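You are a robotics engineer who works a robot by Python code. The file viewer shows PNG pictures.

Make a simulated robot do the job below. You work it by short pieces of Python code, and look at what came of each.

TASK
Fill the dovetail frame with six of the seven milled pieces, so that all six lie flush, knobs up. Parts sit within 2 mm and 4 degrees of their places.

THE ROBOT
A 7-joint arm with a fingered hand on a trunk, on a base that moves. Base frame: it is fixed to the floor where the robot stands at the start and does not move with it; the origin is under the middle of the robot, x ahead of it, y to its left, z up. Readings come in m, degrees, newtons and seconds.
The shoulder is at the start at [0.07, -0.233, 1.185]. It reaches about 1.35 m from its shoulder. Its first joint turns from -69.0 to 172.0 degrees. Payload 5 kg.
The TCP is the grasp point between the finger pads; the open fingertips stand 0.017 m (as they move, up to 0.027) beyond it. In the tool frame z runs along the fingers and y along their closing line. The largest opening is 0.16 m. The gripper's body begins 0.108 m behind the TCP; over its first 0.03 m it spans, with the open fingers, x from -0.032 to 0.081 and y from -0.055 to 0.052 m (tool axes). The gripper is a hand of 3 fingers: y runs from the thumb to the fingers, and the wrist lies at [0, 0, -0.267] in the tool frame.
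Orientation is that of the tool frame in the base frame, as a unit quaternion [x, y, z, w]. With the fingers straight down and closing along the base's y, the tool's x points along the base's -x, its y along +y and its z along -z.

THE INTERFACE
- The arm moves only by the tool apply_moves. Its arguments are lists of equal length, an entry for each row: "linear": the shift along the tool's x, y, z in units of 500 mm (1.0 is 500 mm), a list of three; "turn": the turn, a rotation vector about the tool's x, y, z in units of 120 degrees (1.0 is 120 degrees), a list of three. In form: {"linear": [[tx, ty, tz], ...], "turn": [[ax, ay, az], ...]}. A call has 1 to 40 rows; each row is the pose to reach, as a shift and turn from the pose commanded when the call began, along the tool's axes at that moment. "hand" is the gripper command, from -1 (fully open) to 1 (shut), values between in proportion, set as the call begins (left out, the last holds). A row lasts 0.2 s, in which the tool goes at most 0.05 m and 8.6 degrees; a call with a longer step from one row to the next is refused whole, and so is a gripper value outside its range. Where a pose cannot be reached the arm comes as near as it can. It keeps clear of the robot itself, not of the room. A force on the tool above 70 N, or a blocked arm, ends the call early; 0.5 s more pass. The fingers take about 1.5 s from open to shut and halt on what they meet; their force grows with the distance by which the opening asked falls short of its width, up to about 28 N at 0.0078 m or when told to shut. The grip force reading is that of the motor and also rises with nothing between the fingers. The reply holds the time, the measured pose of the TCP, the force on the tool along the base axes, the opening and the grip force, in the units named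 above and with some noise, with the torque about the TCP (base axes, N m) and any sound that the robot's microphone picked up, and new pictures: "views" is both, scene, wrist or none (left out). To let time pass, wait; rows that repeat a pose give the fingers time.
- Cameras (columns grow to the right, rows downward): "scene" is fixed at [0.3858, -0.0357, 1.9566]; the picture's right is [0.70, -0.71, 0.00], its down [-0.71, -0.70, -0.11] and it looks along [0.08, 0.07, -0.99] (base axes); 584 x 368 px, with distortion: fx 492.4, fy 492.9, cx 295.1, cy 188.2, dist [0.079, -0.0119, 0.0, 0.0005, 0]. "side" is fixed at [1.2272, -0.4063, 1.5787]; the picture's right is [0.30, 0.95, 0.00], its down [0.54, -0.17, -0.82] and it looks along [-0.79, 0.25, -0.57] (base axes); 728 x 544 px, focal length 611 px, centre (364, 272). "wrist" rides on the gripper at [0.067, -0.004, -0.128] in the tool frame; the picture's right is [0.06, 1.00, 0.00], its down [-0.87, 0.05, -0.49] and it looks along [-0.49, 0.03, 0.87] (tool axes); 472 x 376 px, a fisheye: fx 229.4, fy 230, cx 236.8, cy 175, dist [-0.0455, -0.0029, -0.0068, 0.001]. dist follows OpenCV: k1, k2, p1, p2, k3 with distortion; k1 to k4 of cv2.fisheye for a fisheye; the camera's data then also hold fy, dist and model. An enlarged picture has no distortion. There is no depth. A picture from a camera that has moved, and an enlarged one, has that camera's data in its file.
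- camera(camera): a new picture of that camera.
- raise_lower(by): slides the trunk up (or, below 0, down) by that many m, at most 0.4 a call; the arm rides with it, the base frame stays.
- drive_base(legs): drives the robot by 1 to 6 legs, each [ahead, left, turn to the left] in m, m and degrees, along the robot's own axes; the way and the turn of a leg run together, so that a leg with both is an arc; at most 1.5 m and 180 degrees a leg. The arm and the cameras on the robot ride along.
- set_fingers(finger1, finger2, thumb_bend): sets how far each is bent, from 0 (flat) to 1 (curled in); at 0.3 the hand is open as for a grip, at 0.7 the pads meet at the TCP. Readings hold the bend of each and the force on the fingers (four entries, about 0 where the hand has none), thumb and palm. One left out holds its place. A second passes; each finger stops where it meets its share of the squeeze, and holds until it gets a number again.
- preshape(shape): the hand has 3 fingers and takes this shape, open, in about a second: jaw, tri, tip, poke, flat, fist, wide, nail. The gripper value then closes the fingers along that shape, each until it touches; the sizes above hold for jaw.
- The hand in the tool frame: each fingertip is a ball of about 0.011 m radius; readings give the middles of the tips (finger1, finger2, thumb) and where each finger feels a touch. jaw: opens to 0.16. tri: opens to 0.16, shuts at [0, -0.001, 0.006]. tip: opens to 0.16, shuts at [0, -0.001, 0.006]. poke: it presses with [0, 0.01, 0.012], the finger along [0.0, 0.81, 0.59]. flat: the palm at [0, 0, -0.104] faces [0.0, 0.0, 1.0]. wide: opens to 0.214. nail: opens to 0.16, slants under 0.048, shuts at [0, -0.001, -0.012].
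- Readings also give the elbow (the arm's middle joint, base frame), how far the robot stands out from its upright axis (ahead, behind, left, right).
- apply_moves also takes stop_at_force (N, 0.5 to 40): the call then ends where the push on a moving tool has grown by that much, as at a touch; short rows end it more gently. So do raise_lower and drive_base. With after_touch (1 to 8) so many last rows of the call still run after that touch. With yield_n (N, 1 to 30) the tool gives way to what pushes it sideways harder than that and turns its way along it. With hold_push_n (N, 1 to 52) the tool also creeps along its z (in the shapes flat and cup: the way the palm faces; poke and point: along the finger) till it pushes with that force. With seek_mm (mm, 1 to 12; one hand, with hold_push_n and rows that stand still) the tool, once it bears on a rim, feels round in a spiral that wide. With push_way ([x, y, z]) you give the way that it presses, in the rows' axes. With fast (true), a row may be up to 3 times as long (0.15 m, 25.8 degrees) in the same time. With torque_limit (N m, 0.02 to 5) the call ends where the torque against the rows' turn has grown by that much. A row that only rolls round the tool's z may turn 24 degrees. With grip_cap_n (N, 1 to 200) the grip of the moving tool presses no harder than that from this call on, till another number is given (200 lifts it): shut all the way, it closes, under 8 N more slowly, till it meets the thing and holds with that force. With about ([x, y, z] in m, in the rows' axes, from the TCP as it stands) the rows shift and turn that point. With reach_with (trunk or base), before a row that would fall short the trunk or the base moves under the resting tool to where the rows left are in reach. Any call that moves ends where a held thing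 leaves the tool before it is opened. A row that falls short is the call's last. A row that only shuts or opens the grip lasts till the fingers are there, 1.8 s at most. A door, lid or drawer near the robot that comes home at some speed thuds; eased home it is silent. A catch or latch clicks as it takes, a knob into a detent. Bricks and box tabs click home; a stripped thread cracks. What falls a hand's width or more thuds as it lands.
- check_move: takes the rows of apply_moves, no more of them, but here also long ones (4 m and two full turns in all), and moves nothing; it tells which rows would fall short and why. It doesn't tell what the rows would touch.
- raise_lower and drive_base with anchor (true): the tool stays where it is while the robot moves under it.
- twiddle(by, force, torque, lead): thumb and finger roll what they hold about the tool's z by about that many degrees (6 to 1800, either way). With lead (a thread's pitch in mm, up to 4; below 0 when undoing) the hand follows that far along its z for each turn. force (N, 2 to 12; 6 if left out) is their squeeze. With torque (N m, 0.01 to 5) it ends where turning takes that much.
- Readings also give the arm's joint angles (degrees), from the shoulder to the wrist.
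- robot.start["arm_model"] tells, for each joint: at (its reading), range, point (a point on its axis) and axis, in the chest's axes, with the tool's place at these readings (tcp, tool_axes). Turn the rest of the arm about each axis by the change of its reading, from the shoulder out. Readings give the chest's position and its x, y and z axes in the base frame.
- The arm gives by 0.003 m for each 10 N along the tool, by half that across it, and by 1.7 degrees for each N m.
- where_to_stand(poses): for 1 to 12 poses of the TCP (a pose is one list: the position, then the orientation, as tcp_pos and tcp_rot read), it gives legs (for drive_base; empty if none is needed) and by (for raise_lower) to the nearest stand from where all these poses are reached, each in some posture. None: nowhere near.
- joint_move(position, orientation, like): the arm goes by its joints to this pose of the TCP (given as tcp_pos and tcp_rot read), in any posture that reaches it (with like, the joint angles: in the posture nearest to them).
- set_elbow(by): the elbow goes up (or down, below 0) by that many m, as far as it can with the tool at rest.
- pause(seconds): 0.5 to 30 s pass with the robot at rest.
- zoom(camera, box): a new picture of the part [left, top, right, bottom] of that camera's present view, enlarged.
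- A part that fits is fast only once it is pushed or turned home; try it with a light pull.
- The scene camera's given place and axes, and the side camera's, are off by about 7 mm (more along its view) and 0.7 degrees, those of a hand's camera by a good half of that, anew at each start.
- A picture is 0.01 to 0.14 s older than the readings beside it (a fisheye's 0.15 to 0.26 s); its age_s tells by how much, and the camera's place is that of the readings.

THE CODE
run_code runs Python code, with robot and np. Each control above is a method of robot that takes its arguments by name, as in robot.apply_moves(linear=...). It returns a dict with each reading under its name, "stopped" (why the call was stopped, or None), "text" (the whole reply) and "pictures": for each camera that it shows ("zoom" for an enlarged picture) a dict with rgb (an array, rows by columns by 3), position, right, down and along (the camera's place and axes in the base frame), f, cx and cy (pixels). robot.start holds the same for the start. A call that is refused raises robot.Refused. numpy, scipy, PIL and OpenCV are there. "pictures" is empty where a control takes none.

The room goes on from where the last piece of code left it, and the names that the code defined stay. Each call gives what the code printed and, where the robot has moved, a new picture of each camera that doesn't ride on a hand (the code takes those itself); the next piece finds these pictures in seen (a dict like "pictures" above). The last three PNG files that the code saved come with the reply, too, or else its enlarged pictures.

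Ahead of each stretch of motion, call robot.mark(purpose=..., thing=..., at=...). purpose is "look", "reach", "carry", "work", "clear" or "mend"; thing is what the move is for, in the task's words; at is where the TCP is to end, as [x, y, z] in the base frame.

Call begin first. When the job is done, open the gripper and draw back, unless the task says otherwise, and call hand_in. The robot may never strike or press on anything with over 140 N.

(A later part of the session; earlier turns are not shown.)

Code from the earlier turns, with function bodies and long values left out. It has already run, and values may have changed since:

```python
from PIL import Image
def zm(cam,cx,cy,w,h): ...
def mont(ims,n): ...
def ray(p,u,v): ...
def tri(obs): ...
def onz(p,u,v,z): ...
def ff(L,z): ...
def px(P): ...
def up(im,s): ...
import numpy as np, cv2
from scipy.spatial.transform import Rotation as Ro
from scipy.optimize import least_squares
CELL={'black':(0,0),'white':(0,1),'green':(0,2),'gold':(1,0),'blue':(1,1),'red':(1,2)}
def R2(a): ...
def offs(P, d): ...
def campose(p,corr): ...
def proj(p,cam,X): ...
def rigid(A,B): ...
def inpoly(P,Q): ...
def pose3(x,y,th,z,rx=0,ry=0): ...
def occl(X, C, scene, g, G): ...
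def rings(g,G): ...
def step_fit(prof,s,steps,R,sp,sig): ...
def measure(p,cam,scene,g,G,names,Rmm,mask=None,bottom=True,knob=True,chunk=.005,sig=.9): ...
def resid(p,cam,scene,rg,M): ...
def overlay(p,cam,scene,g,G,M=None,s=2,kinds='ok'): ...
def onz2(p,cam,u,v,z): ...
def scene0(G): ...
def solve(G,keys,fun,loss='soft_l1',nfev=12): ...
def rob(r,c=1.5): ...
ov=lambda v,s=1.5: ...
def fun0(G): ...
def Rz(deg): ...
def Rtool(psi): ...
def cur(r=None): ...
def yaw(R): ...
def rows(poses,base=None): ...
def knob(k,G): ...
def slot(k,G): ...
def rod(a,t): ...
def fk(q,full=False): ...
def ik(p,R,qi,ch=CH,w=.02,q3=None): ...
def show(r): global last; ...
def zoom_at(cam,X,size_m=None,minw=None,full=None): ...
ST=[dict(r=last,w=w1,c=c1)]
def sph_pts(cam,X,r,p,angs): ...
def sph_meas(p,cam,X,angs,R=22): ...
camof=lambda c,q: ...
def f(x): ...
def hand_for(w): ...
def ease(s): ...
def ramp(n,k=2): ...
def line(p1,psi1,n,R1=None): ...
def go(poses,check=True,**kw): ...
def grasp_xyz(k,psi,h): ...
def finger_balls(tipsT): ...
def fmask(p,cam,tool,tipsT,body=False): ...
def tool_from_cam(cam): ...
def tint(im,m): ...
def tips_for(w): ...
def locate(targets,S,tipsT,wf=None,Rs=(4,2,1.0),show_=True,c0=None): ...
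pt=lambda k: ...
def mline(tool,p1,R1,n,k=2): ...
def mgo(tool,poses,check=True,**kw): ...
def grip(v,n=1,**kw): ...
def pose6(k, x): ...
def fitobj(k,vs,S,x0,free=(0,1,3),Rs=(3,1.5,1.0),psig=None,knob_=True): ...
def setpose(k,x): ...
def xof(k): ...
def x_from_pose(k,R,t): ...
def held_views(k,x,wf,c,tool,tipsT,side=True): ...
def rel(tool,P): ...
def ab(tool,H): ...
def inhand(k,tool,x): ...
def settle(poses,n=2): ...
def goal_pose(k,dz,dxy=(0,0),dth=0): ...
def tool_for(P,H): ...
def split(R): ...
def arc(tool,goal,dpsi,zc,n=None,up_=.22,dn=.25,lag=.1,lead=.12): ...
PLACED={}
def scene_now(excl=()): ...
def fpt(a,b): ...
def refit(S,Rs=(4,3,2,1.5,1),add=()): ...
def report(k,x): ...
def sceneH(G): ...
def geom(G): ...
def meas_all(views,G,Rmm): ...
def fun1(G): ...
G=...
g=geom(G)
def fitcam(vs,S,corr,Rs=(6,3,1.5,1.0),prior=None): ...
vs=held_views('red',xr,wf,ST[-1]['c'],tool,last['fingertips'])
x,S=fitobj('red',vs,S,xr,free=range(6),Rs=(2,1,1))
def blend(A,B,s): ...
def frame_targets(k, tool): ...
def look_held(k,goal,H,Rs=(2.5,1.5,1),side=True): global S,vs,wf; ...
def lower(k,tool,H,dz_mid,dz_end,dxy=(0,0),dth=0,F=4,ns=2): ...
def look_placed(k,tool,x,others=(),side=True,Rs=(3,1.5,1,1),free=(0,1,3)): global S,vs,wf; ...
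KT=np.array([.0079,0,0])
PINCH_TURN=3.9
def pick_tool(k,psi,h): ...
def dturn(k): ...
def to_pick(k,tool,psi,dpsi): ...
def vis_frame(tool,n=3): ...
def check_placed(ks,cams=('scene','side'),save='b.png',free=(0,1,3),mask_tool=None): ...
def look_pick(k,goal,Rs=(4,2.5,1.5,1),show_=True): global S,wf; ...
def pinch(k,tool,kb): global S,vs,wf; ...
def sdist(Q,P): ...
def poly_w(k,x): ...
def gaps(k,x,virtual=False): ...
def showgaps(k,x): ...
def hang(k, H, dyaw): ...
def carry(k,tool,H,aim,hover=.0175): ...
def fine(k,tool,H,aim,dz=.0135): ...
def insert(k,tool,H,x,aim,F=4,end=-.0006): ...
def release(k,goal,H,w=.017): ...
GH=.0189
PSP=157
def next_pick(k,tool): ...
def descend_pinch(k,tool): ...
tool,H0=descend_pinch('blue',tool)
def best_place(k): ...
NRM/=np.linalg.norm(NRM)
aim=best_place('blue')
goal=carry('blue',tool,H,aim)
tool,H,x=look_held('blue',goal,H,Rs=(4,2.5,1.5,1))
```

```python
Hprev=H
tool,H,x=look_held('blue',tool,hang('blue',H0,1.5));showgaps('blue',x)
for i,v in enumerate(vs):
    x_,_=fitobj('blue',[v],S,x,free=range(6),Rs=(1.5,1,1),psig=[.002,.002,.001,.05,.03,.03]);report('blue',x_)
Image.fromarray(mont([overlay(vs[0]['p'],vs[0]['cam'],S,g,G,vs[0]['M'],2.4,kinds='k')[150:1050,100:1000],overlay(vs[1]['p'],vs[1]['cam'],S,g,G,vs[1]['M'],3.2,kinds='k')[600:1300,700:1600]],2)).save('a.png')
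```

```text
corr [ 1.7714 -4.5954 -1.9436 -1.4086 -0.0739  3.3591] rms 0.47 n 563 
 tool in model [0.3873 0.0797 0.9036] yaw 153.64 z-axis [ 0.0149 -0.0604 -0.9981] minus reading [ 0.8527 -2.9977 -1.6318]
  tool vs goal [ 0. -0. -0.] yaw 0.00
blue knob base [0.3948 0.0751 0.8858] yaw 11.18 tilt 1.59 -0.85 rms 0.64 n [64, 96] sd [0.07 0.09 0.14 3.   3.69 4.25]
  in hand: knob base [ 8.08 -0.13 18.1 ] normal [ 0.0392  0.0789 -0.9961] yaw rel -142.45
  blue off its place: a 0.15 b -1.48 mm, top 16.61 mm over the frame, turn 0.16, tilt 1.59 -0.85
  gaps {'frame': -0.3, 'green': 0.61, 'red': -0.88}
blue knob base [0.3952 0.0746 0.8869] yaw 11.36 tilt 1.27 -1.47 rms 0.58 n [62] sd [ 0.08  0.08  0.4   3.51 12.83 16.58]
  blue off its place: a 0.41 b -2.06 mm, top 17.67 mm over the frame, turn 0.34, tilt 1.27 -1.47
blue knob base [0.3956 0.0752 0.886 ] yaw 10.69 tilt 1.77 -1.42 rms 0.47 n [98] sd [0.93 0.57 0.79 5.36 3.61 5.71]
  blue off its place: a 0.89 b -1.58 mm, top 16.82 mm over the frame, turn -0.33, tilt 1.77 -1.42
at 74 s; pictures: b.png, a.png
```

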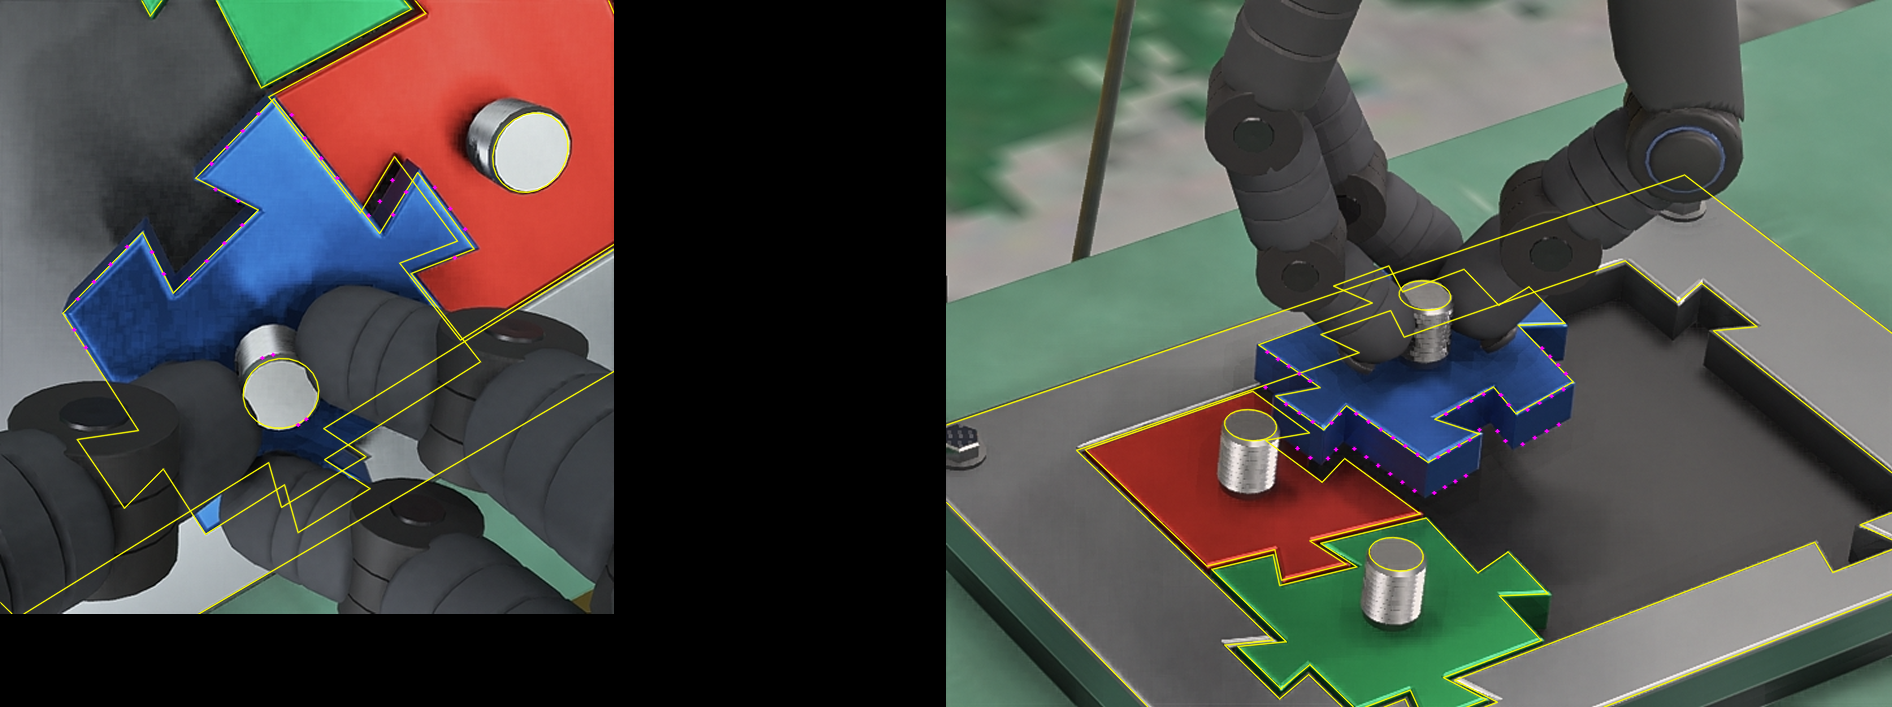

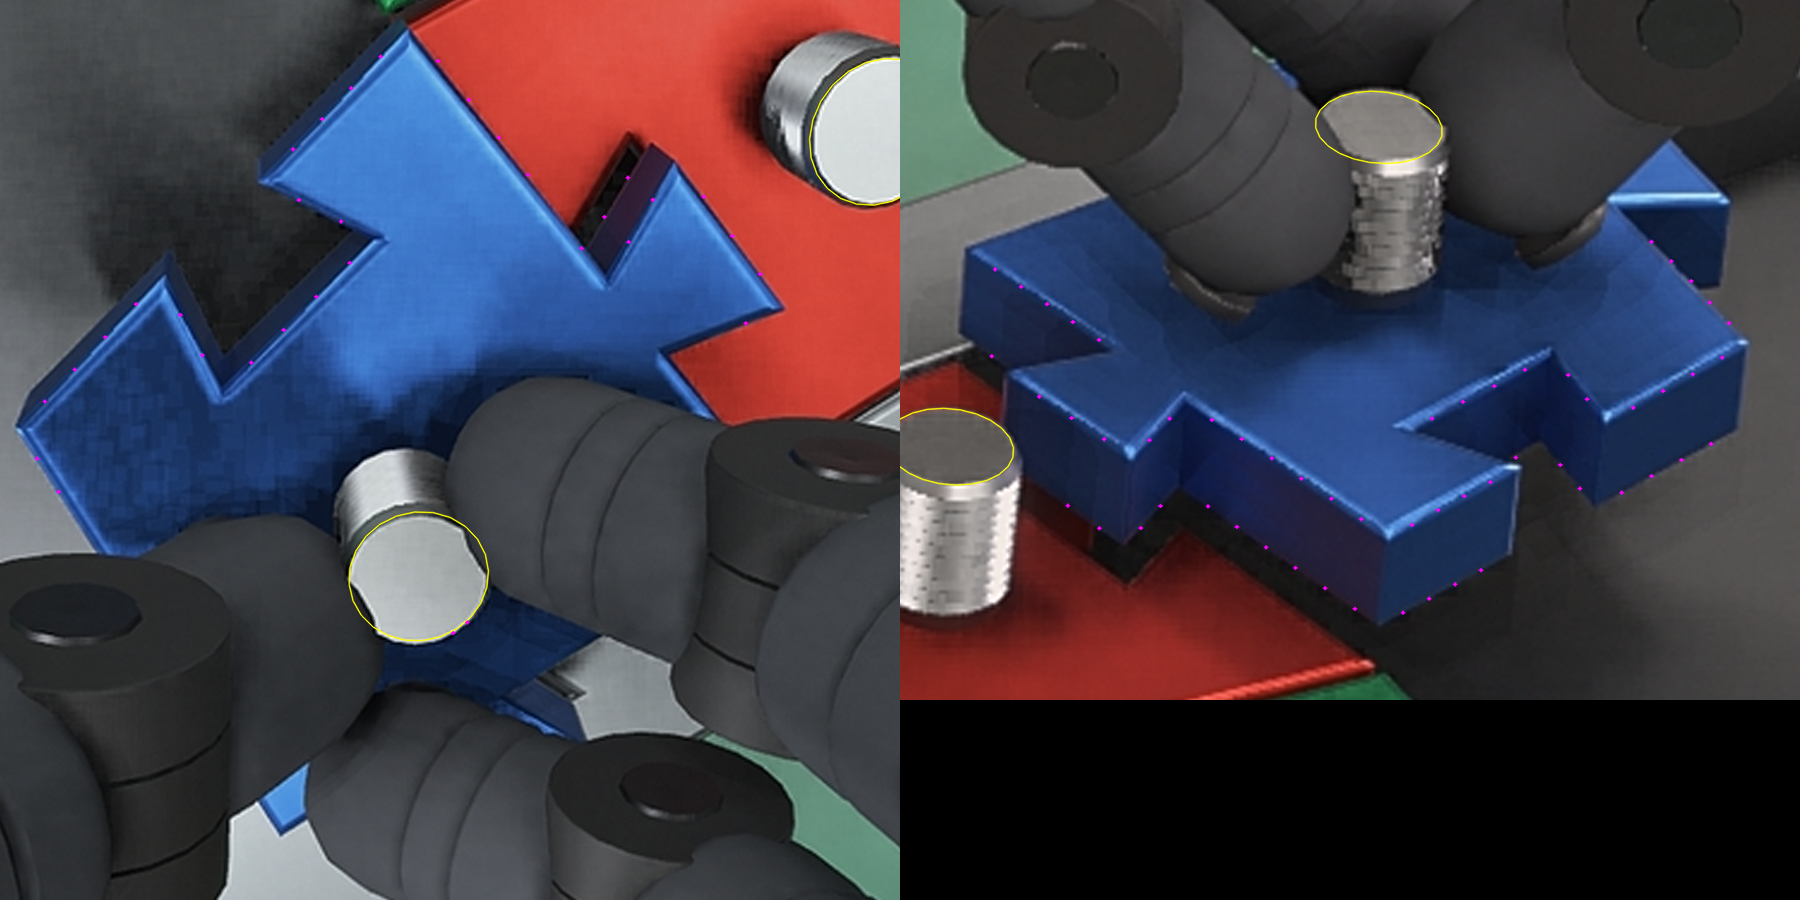

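```python
def fine(k,tool,H,aim,dz=.0135):
    A=tool_for(goal_pose(k,dz,*aim),H);P=[]
    for s,sz in ((.6,.2),(1,.6),(1,1)):
        p,R=blend(tool,A,s);p[2]=tool[0][2]+(A[0][2]-tool[0][2])*sz;P.append((p,R))
    return mgo(tool,settle(P,3),stop_at_force=3),A
_locate=locate
def locate(*a,**k):
    k['show_']=False;return _locate(*a,**k)
r,goal=fine('blue',tool,H,aim)
tool,H,x=look_held('blue',goal,H);showgaps('blue',x)
```

```text
t 75.8 stopped None | tcp [0.3845 0.0882 0.9017] yaw 153.74 z-axis [-0.0035 -0.0854 -0.9963] | F [0.3, -0.1, -1.3] Tq [0.03, 0.01, -0.05] | w 0.002 gf 11.9 [9.3, 0.0, 0.1, 0.0, 9.7, 0.0] 
   tips [[0.015, 0.0145, 0.007], [-0.015, 0.0034, 0.0032], [-0.0004, -0.0134, 0.0039]] q [90.1, -2.9, -120.9, 125.2, -68.2, -14.4, -28.5]
corr [ 2.0413 -3.7769 -1.734  -0.7852 -0.9993  3.8617] rms 0.46 n 577 
 tool in model [0.3863 0.0833 0.9005] yaw 153.67 z-axis [-0.0009 -0.0901 -0.9959] minus reading [ 1.8148 -4.9277 -1.2478]
  tool vs goal [-0.41  1.35  0.02] yaw 0.34
blue knob base [0.3938 0.0784 0.8824] yaw 11.35 tilt 0.10 0.19 rms 0.65 n [66, 97] sd [0.06 0.07 0.12 2.93 3.53 4.12]
  in hand: knob base [ 8.2  -0.41 18.45] normal [ 0.0428  0.0813 -0.9958] yaw rel -142.32
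  blue off its place: a -0.21 b 1.86 mm, top 13.16 mm over the frame, turn 0.33, tilt 0.10 0.19
  gaps {'frame': -0.28, 'green': 2.61, 'red': -0.43}
at 76 s; pictures: scene, side, b.png
```

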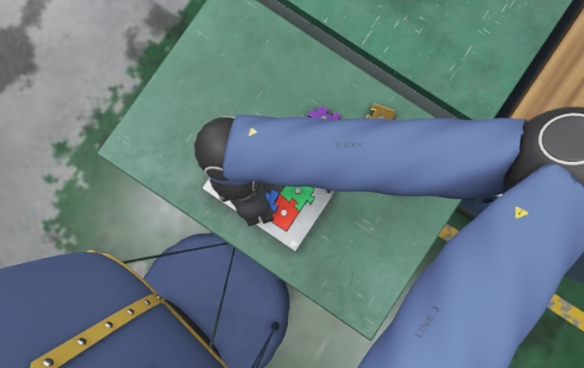

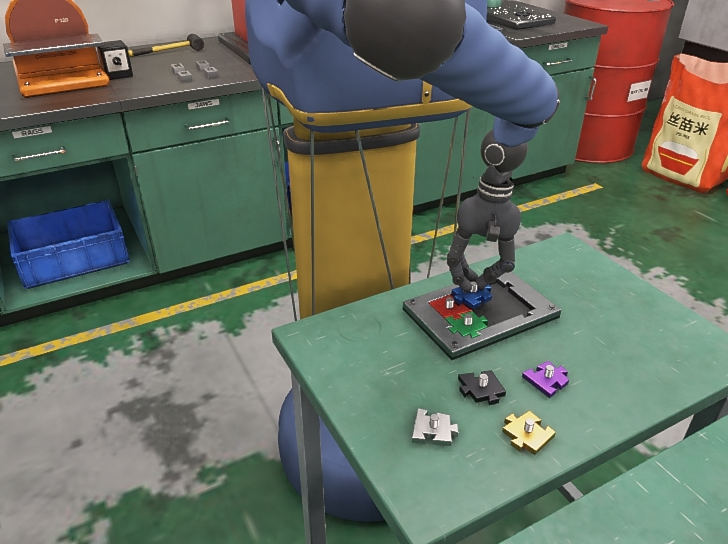

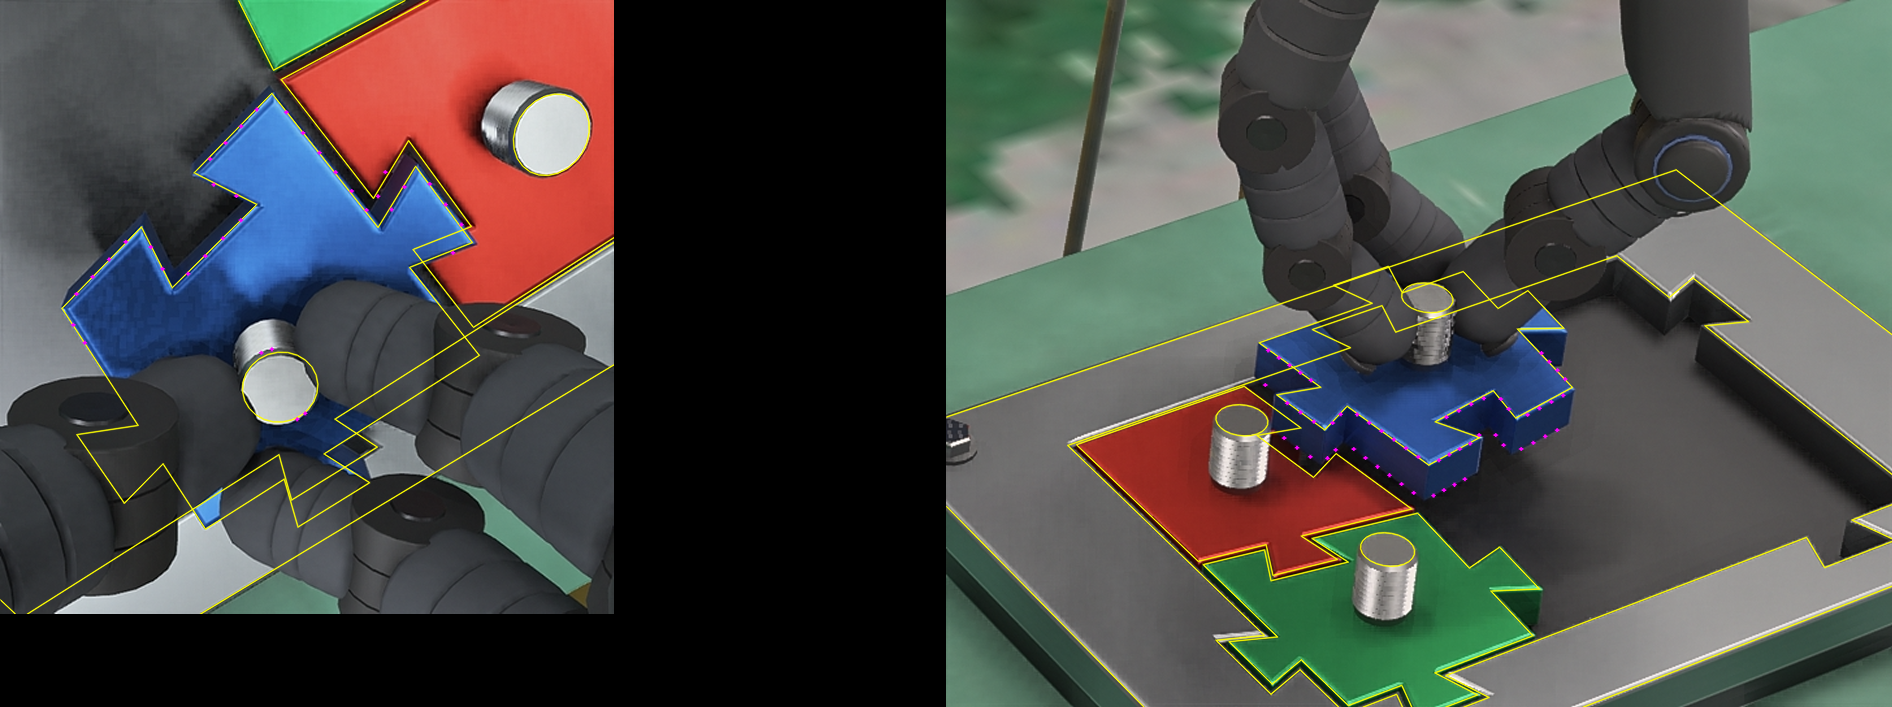

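```python
def shift(k,tool,x,aim,dz=0,gain=1,ns=3):
    dxy=slot(k,G)+aim[0]-x[:2];dth=(G['pframe'][2]+aim[1]-x[3]+np.pi)%(2*np.pi)-np.pi
    Q=Ro.from_rotvec([0,0,dth*gain]).as_matrix();B=(x[:3]+Q@(tool[0]-x[:3])+np.r_[dxy*gain,dz],Q@tool[1])
    return mgo(tool,settle([B],ns),stop_at_force=3),B
r,goal=shift('blue',tool,x,aim,gain=.9)
tool,H,x=look_held('blue',goal,H);showgaps('blue',x)
```

```text
t 76.7 stopped None | tcp [0.3853 0.0859 0.9015] yaw 153.26 z-axis [-0.0058 -0.0849 -0.9964] | F [-0.1, 0.5, -1.0] Tq [0.01, 0.03, 0.0] | w 0.002 gf 12.2 [9.2, 0.1, 0.0, 0.0, 9.5, 0.1] 
   tips [[0.015, 0.0145, 0.007], [-0.015, 0.0034, 0.0032], [-0.0004, -0.0134, 0.0039]] q [90.0, -2.5, -120.9, 125.3, -68.1, -14.5, -28.2]
corr [ 2.5291 -3.8182 -2.4225 -1.0786  0.9717  2.1383] rms 0.46 n 554 
 tool in model [0.3869 0.0813 0.8999] yaw 153.15 z-axis [-0.0023 -0.0886 -0.9961] minus reading [ 1.5864 -4.6138 -1.5676]
  tool vs goal [ 0.38 -0.67 -0.52] yaw -0.06
blue knob base [0.3943 0.0765 0.8819] yaw 10.62 tilt 0.14 0.18 rms 0.62 n [65, 91] sd [0.06 0.09 0.13 3.   3.79 4.28]
  in hand: knob base [ 8.12 -0.56 18.4 ] normal [ 0.0418  0.0808 -0.9959] yaw rel -142.53
  blue off its place: a -0.06 b -0.05 mm, top 12.65 mm over the frame, turn -0.40, tilt 0.14 0.18
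  gaps {'frame': 0.97, 'green': 1.21, 'red': 0.24}
at 77 s; pictures: scene, side, b.png
```

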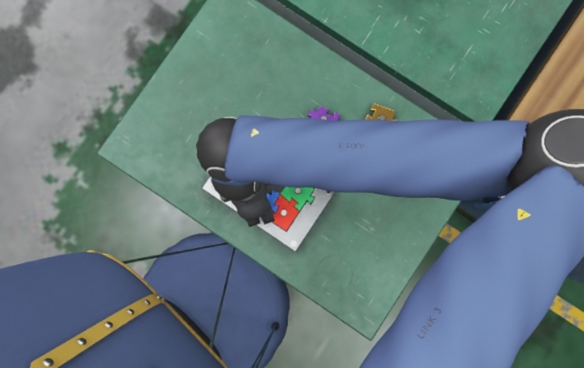

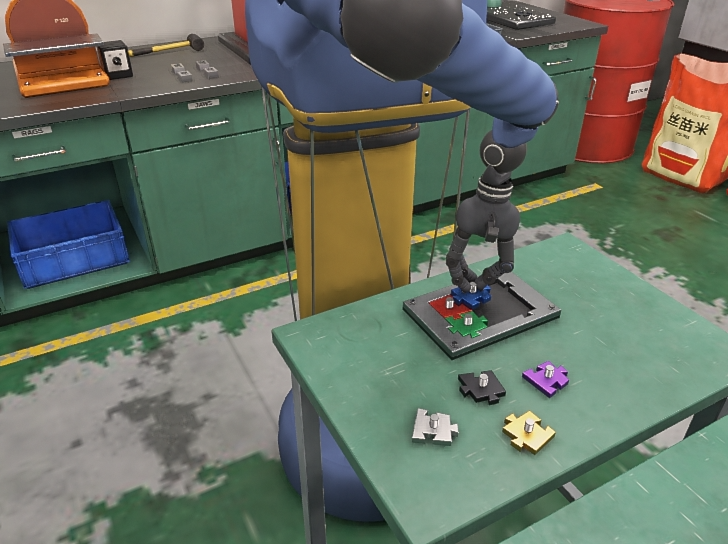

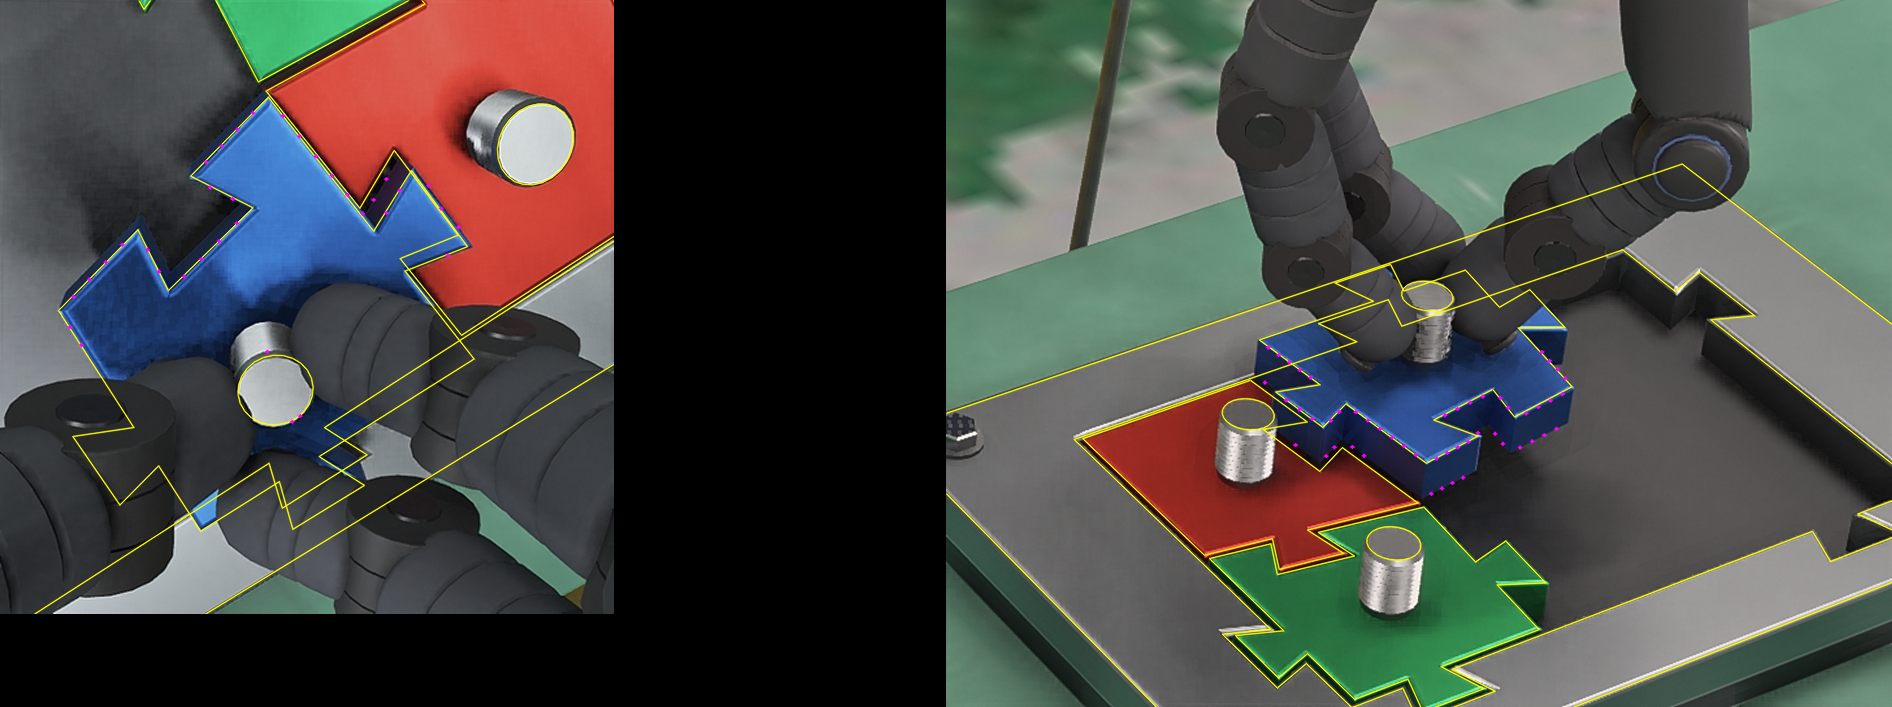

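```python
z0=cur()[0][2]
r,goal=insert('blue',tool,H,x,aim,end=-.0002)
print('sank',z0-cur()[0][2])
if z0-cur()[0][2]>.0105: tool,x=release('blue',goal,H)
```

```text
t 78.5 stopped None | tcp [0.3843 0.0843 0.8894] yaw 153.26 z-axis [-0.0058 -0.0849 -0.9964] | F [-0.4, 0.4, -2.3] Tq [0.0, 0.07, 0.0] | w 0.002 gf 12.4 [9.3, 0.0, 0.1, 0.1, 10.8, 0.1] 
   tips [[0.015, 0.0145, 0.007], [-0.015, 0.0034, 0.0032], [-0.0004, -0.0134, 0.0039]] q [89.0, -2.5, -121.7, 124.5, -67.7, -15.5, -29.0]
sank 0.0121
corr [ 2.5215 -4.331  -1.7211 -3.285   1.1009  2.7036] rms 0.45 n 557 
 tool in model [0.3868 0.0804 0.888 ] yaw 153.17 z-axis [-0.004  -0.0876 -0.9961] minus reading [ 2.4592 -3.9103 -1.4014]
  tool vs goal [ 0.13 -1.1   0.67] yaw -0.13
blue knob base [0.3942 0.0756 0.87  ] yaw 11.25 tilt 0.53 0.18 rms 0.60 n [56, 78] sd [0.07 0.08 0.15 3.15 4.02 5.56]
  in hand: knob base [ 8.16 -0.56 18.35] normal [ 0.043   0.0868 -0.9953] yaw rel -141.92
  blue off its place: a -0.35 b -0.90 mm, top 0.76 mm over the frame, turn 0.23, tilt 0.53 0.18
t 80.0 stopped None | tcp [0.3845 0.0848 0.8916] yaw 153.15 z-axis [-0.003  -0.0814 -0.9967] | F [0.1, -0.4, 2.4] Tq [-0.01, -0.01, -0.01] | w 0.0193 gf 0.1 [0.1, 0.1, 0.0, 0.1, 1.9, 0.1] 
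   tips [[0.0153, 0.019, 0.007], [-0.0156, 0.0175, 0.0055], [-0.0003, -0.023, 0.0056]] q [89.0, -2.6, -121.7, 124.5, -67.8, -15.5, -28.8]
corr [ 1.7223 -4.2128 -1.8167 -1.7481  0.1059  2.3541] rms 0.47 n 554 
 tool in model [0.3867 0.0804 0.8888] yaw 153.14 z-axis [-0.0031 -0.0872 -0.9962] minus reading [ 2.1507 -4.3556 -2.7812]
blue knob base [0.3941 0.0757 0.8695] yaw 11.06 tilt 0.00 0.00 rms 0.63 n [75, 85] sd [0.04 0.04 2.08]
  blue off its place: a -0.47 b -0.74 mm, top 0.25 mm over the frame, turn 0.04, tilt 0.00 0.00
  gaps {'frame': 0.68, 'green': 1.38, 'red': -0.15}
at 80 s; pictures: scene, side, b.png
```

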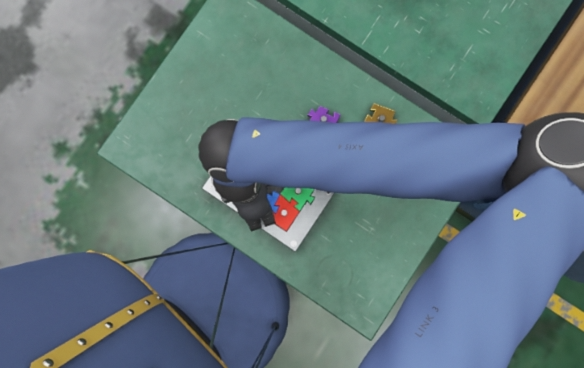

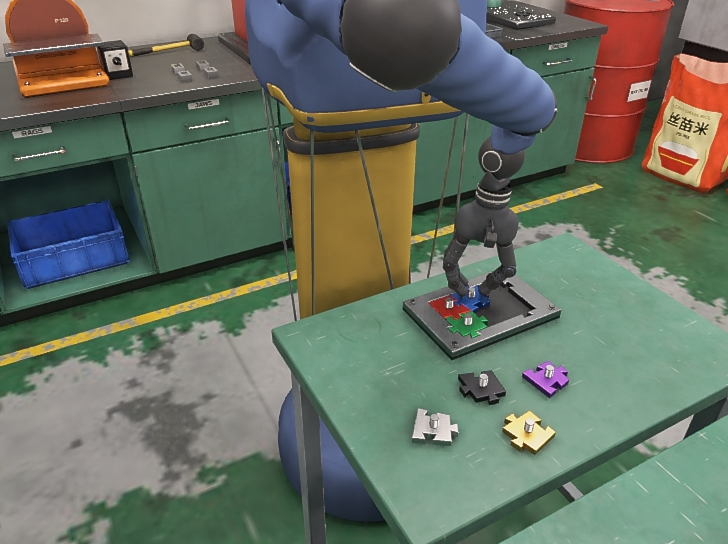

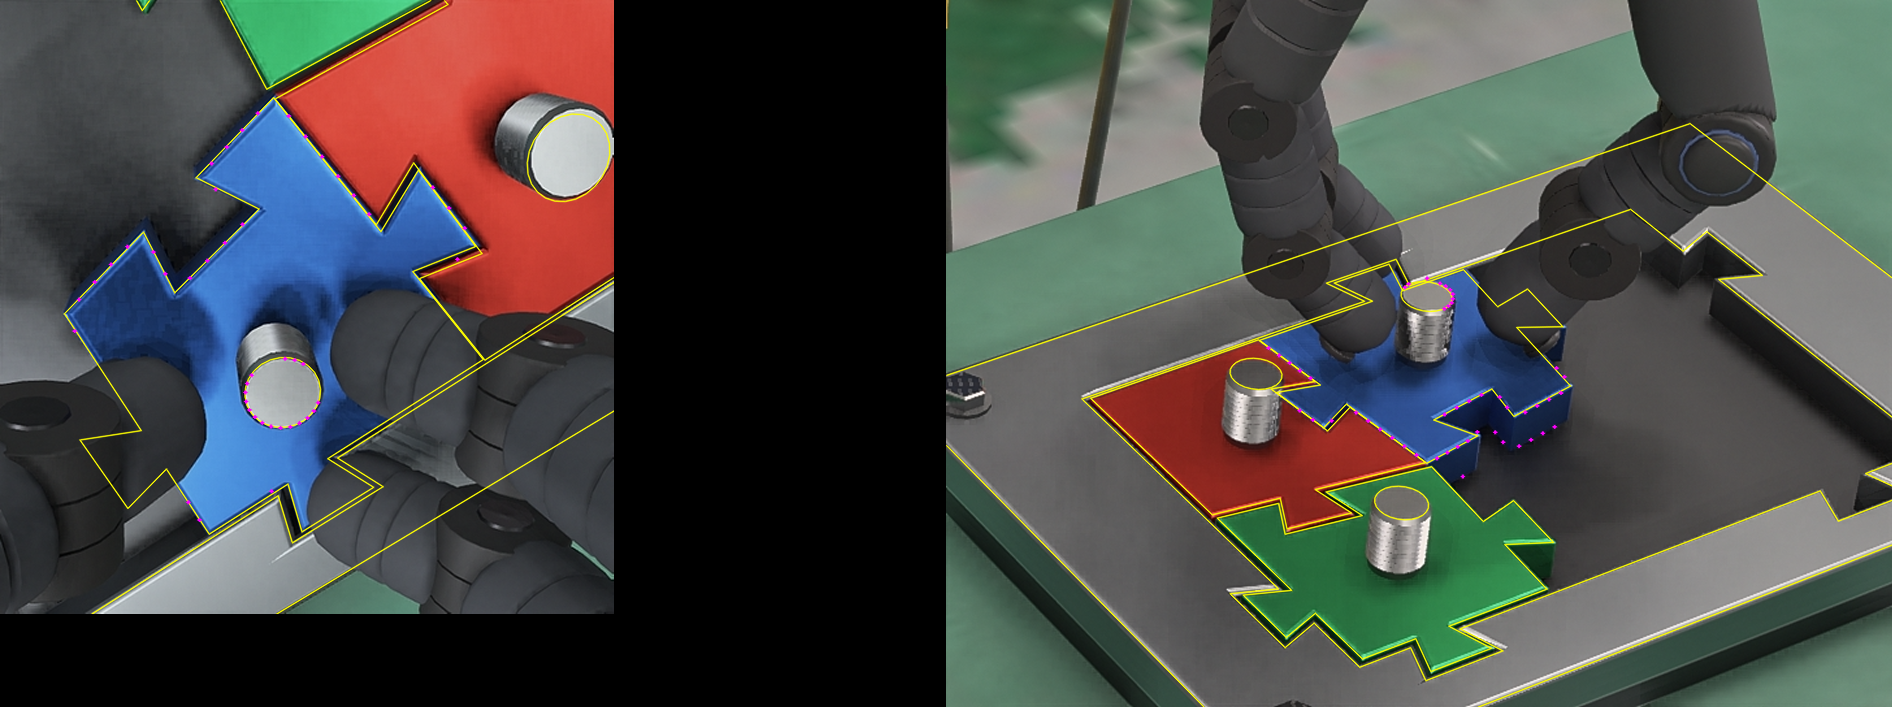

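```python
PINCH_TURN=5
tool,kb=next_pick('white',tool)
v=ST[-1]['vs'][0];Image.fromarray(overlay(v['p'],campose(v['p'],ST[-1]['c']),scene_now(),g,G,v['M'],1.5)).save('a.png')
check_placed(['red','green','blue'],save='c.png')
for k in PLACED: showgaps(k,PLACED[k])
aim=best_place('white')
```

```text
psi 30.919404195790946
t 84.5 stopped None | tcp [ 0.6683 -0.1074  0.9016] yaw 30.96 z-axis [-0.0049  0.0028 -1.    ] | F [0.6, -0.1, 0.1] Tq [0.0, -0.05, 0.02] | w 0.0172 gf 0.1 [0.1, 0.0, 0.0, 0.0, 0.0, 0.0] 
   tips [[0.0146, 0.0184, 0.0064], [-0.0154, 0.0185, 0.0056], [0.0002, -0.0204, 0.0053]] q [88.5, 29.5, -115.1, 107.4, -65.7, -8.7, 45.2]
corr [-3.1695 -2.4068 -0.994  -0.9679 -1.585   4.0944] rms 0.46 n 364 
 tool in model [ 0.6688 -0.1094  0.8995] yaw 30.86 z-axis [-0.0108  0.0017 -0.9999] minus reading [ 0.5444 -2.0378 -2.074 ]
  knob in tool [ 7.43 -1.94 38.09]
red knob base [0.41   0.0225 0.8695] yaw 11.32 tilt 0.00 0.00 rms 0.86 n [126, 45] sd [0.07 0.06 3.01]
  red off its place: a -1.12 b 0.11 mm, top 0.25 mm over the frame, turn 0.30, tilt 0.00 0.00
green knob base [0.4659 0.0344 0.8695] yaw 10.90 tilt 0.00 0.00 rms 0.61 n [134, 60] sd [0.05 0.04 2.26]
  green off its place: a -0.18 b 0.45 mm, top 0.25 mm over the frame, turn -0.12, tilt 0.00 0.00
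blue knob base [0.3939 0.0759 0.8695] yaw 10.98 tilt 0.00 0.00 rms 0.67 n [160, 81] sd [0.05 0.04 1.98]
  blue off its place: a -0.65 b -0.60 mm, top 0.25 mm over the frame, turn -0.05, tilt 0.00 0.00
  gaps {'frame': -0.0, 'green': 0.31, 'blue': 0.0}
  gaps {'frame': 0.81, 'blue': 1.46, 'red': 0.31}
  gaps {'frame': 0.57, 'green': 1.46, 'red': 0.0}
   black [-0.31  0.24] 0.18
   white [-0.09  0.19] 0.77
   gold [-0.43  0.07] -0.04
   {'black-frame': 0.79, 'white-frame': 0.93, 'gold-frame': 0.79, 'black-white': 0.67, 'black-gold': 0.78, 'white-green': 0.4, 'white-blue': 0.42, 'gold-blue': 0.65}
at 85 s; pictures: scene, side, a.png, c.png
```

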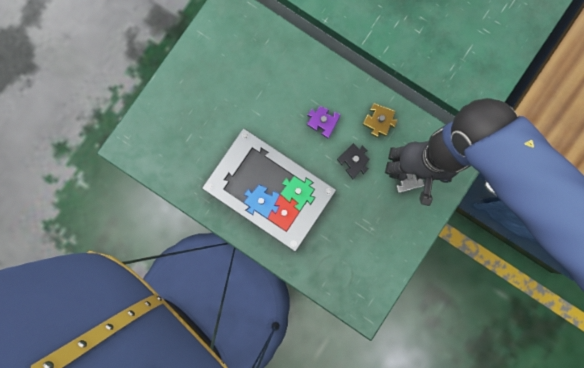

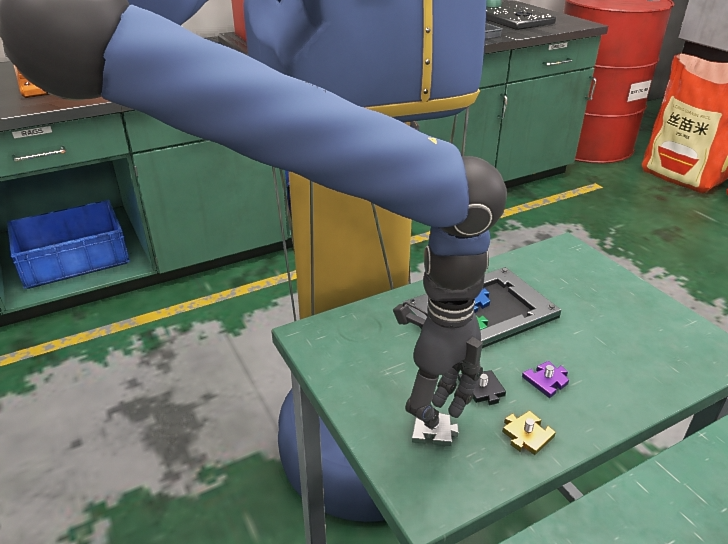

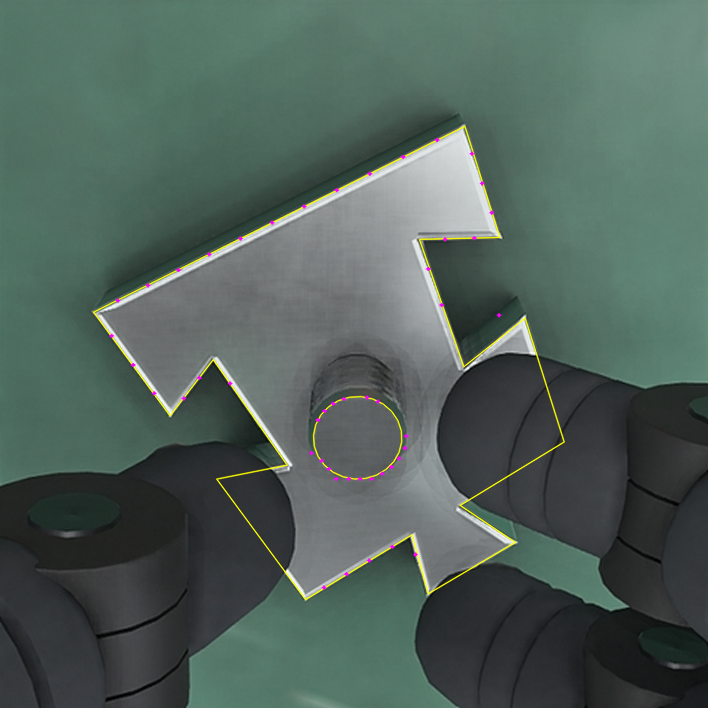

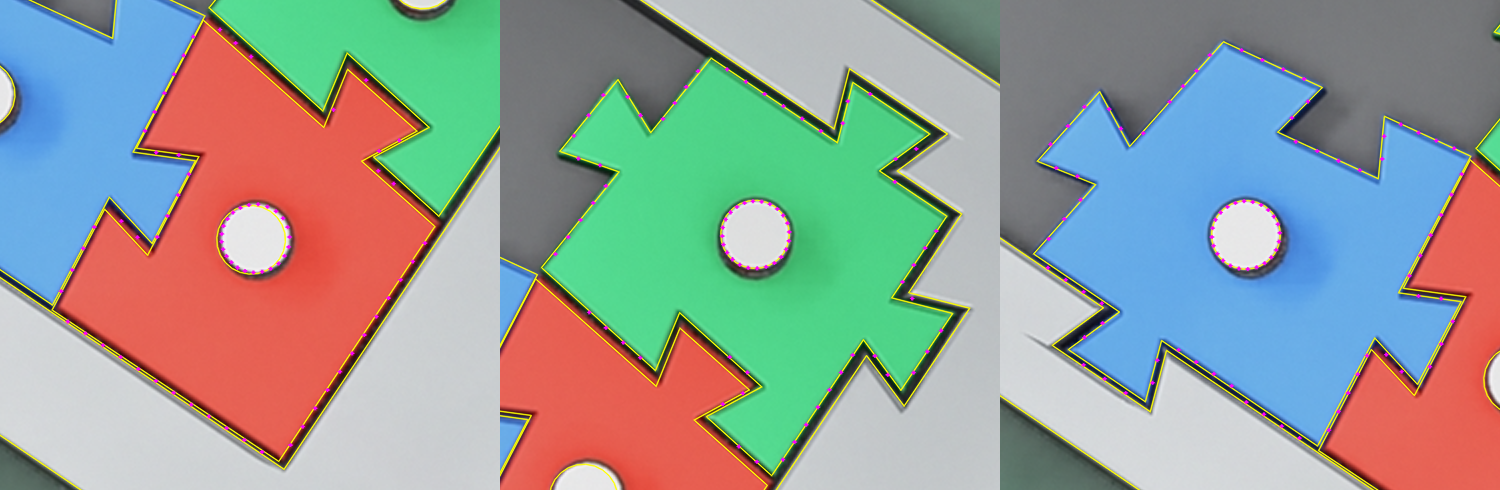

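```python
check_placed(['red','green','blue'],cams=('scene',),save='c.png')
for k in PLACED: showgaps(k,PLACED[k])
aim=best_place('white')
tool,H0=descend_pinch('white',tool)
```

```text
red knob base [0.4106 0.0226 0.8695] yaw 11.29 tilt 0.00 0.00 rms 0.74 n [142] sd [0.07 0.06 3.39]
  red off its place: a -0.52 b 0.04 mm, top 0.25 mm over the frame, turn 0.27, tilt 0.00 0.00
green knob base [0.4659 0.0344 0.8695] yaw 10.97 tilt 0.00 0.00 rms 0.41 n [144] sd [0.06 0.05 2.56]
  green off its place: a -0.19 b 0.38 mm, top 0.25 mm over the frame, turn -0.06, tilt 0.00 0.00
blue knob base [0.3937 0.0757 0.8695] yaw 10.90 tilt 0.00 0.00 rms 0.60 n [162] sd [0.05 0.05 2.4 ]
  blue off its place: a -0.80 b -0.71 mm, top 0.25 mm over the frame, turn -0.12, tilt 0.00 0.00
  gaps {'frame': 0.61, 'green': 0.61, 'blue': 0.02}
  gaps {'frame': 0.84, 'blue': 1.59, 'red': 0.61}
  gaps {'frame': 0.38, 'green': 1.59, 'red': 0.02}
   black [-0.37  0.16] 0.22
   white [-0.15  0.1 ] 0.86
   gold [-0.49  0.02] -0.13
   {'black-frame': 0.82, 'white-frame': 0.94, 'gold-frame': 0.69, 'black-white': 0.65, 'black-gold': 0.76, 'white-green': 0.37, 'white-blue': 0.4, 'gold-blue': 0.62}
t 86.5 stopped stopped in row 7: the force on the tool changed by as much as was asked; the commanded pose now lies on the row's line, as far along as the tool got | tcp [ 0.6688 -0.1081  0.8808] yaw 31.10 z-axis [-0.0049  0.0028 -1.    ] | F [0.3, 0.4, 2.2] Tq [0.0, 0.02, -0.04] | w 0.0172 gf 0.0 [1.9, 0.1, 0.1, 0.0, 0.1, 0.1] 
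   tips [[0.0146, 0.0184, 0.0064], [-0.0154, 0.0185, 0.0056], [0.0002, -0.0204, 0.0053]] q [86.9, 29.2, -115.4, 105.7, -64.6, -9.6, 43.9]
corr [-3.3992 -3.7169 -2.097   0.3459 -1.6407  2.7694] rms 0.50 n 320 
 tool in model [ 0.6707 -0.1098  0.8788] yaw 30.99 z-axis [-0.0099  0.0033 -0.9999] minus reading [ 1.9135 -1.7445 -1.9548]
  knob in tool [ 9.03 -0.49 17.42]
t 87.6 stopped None | tcp [ 0.6687 -0.1082  0.8809] yaw 30.96 z-axis [-0.0044  0.0009 -1.    ] | F [1.1, 0.2, 0.0] Tq [-0.03, 0.01, -0.01] | w 0.0063 gf 5.5 [2.6, 0.0, 0.0, 0.0, 2.3, 0.0] 
   tips [[0.0152, 0.0146, 0.006], [-0.0153, 0.0096, 0.0065], [0.0003, -0.0162, 0.0039]] q [86.9, 29.1, -115.4, 105.7, -64.7, -9.7, 44.0]
  touch [[0.012, 0.0069, 0.0092], None, [0.0036, -0.0074, 0.006]] [-0.17, 0.2, 2.18]
white knob base [ 0.6632 -0.1146  0.8612] yaw -119.29 tilt 0.65 0.50 rms 0.30 n [56, 30] sd [0.06 0.05 0.13 2.07 4.33 5.71]
  in hand: knob base [ 8.76 -0.41 17.69] normal [ 0.0051 -0.0064 -1.    ] yaw rel -150.28
  turned in the pinch by 0.77
at 88 s; pictures: scene, side, c.png, b.png
```

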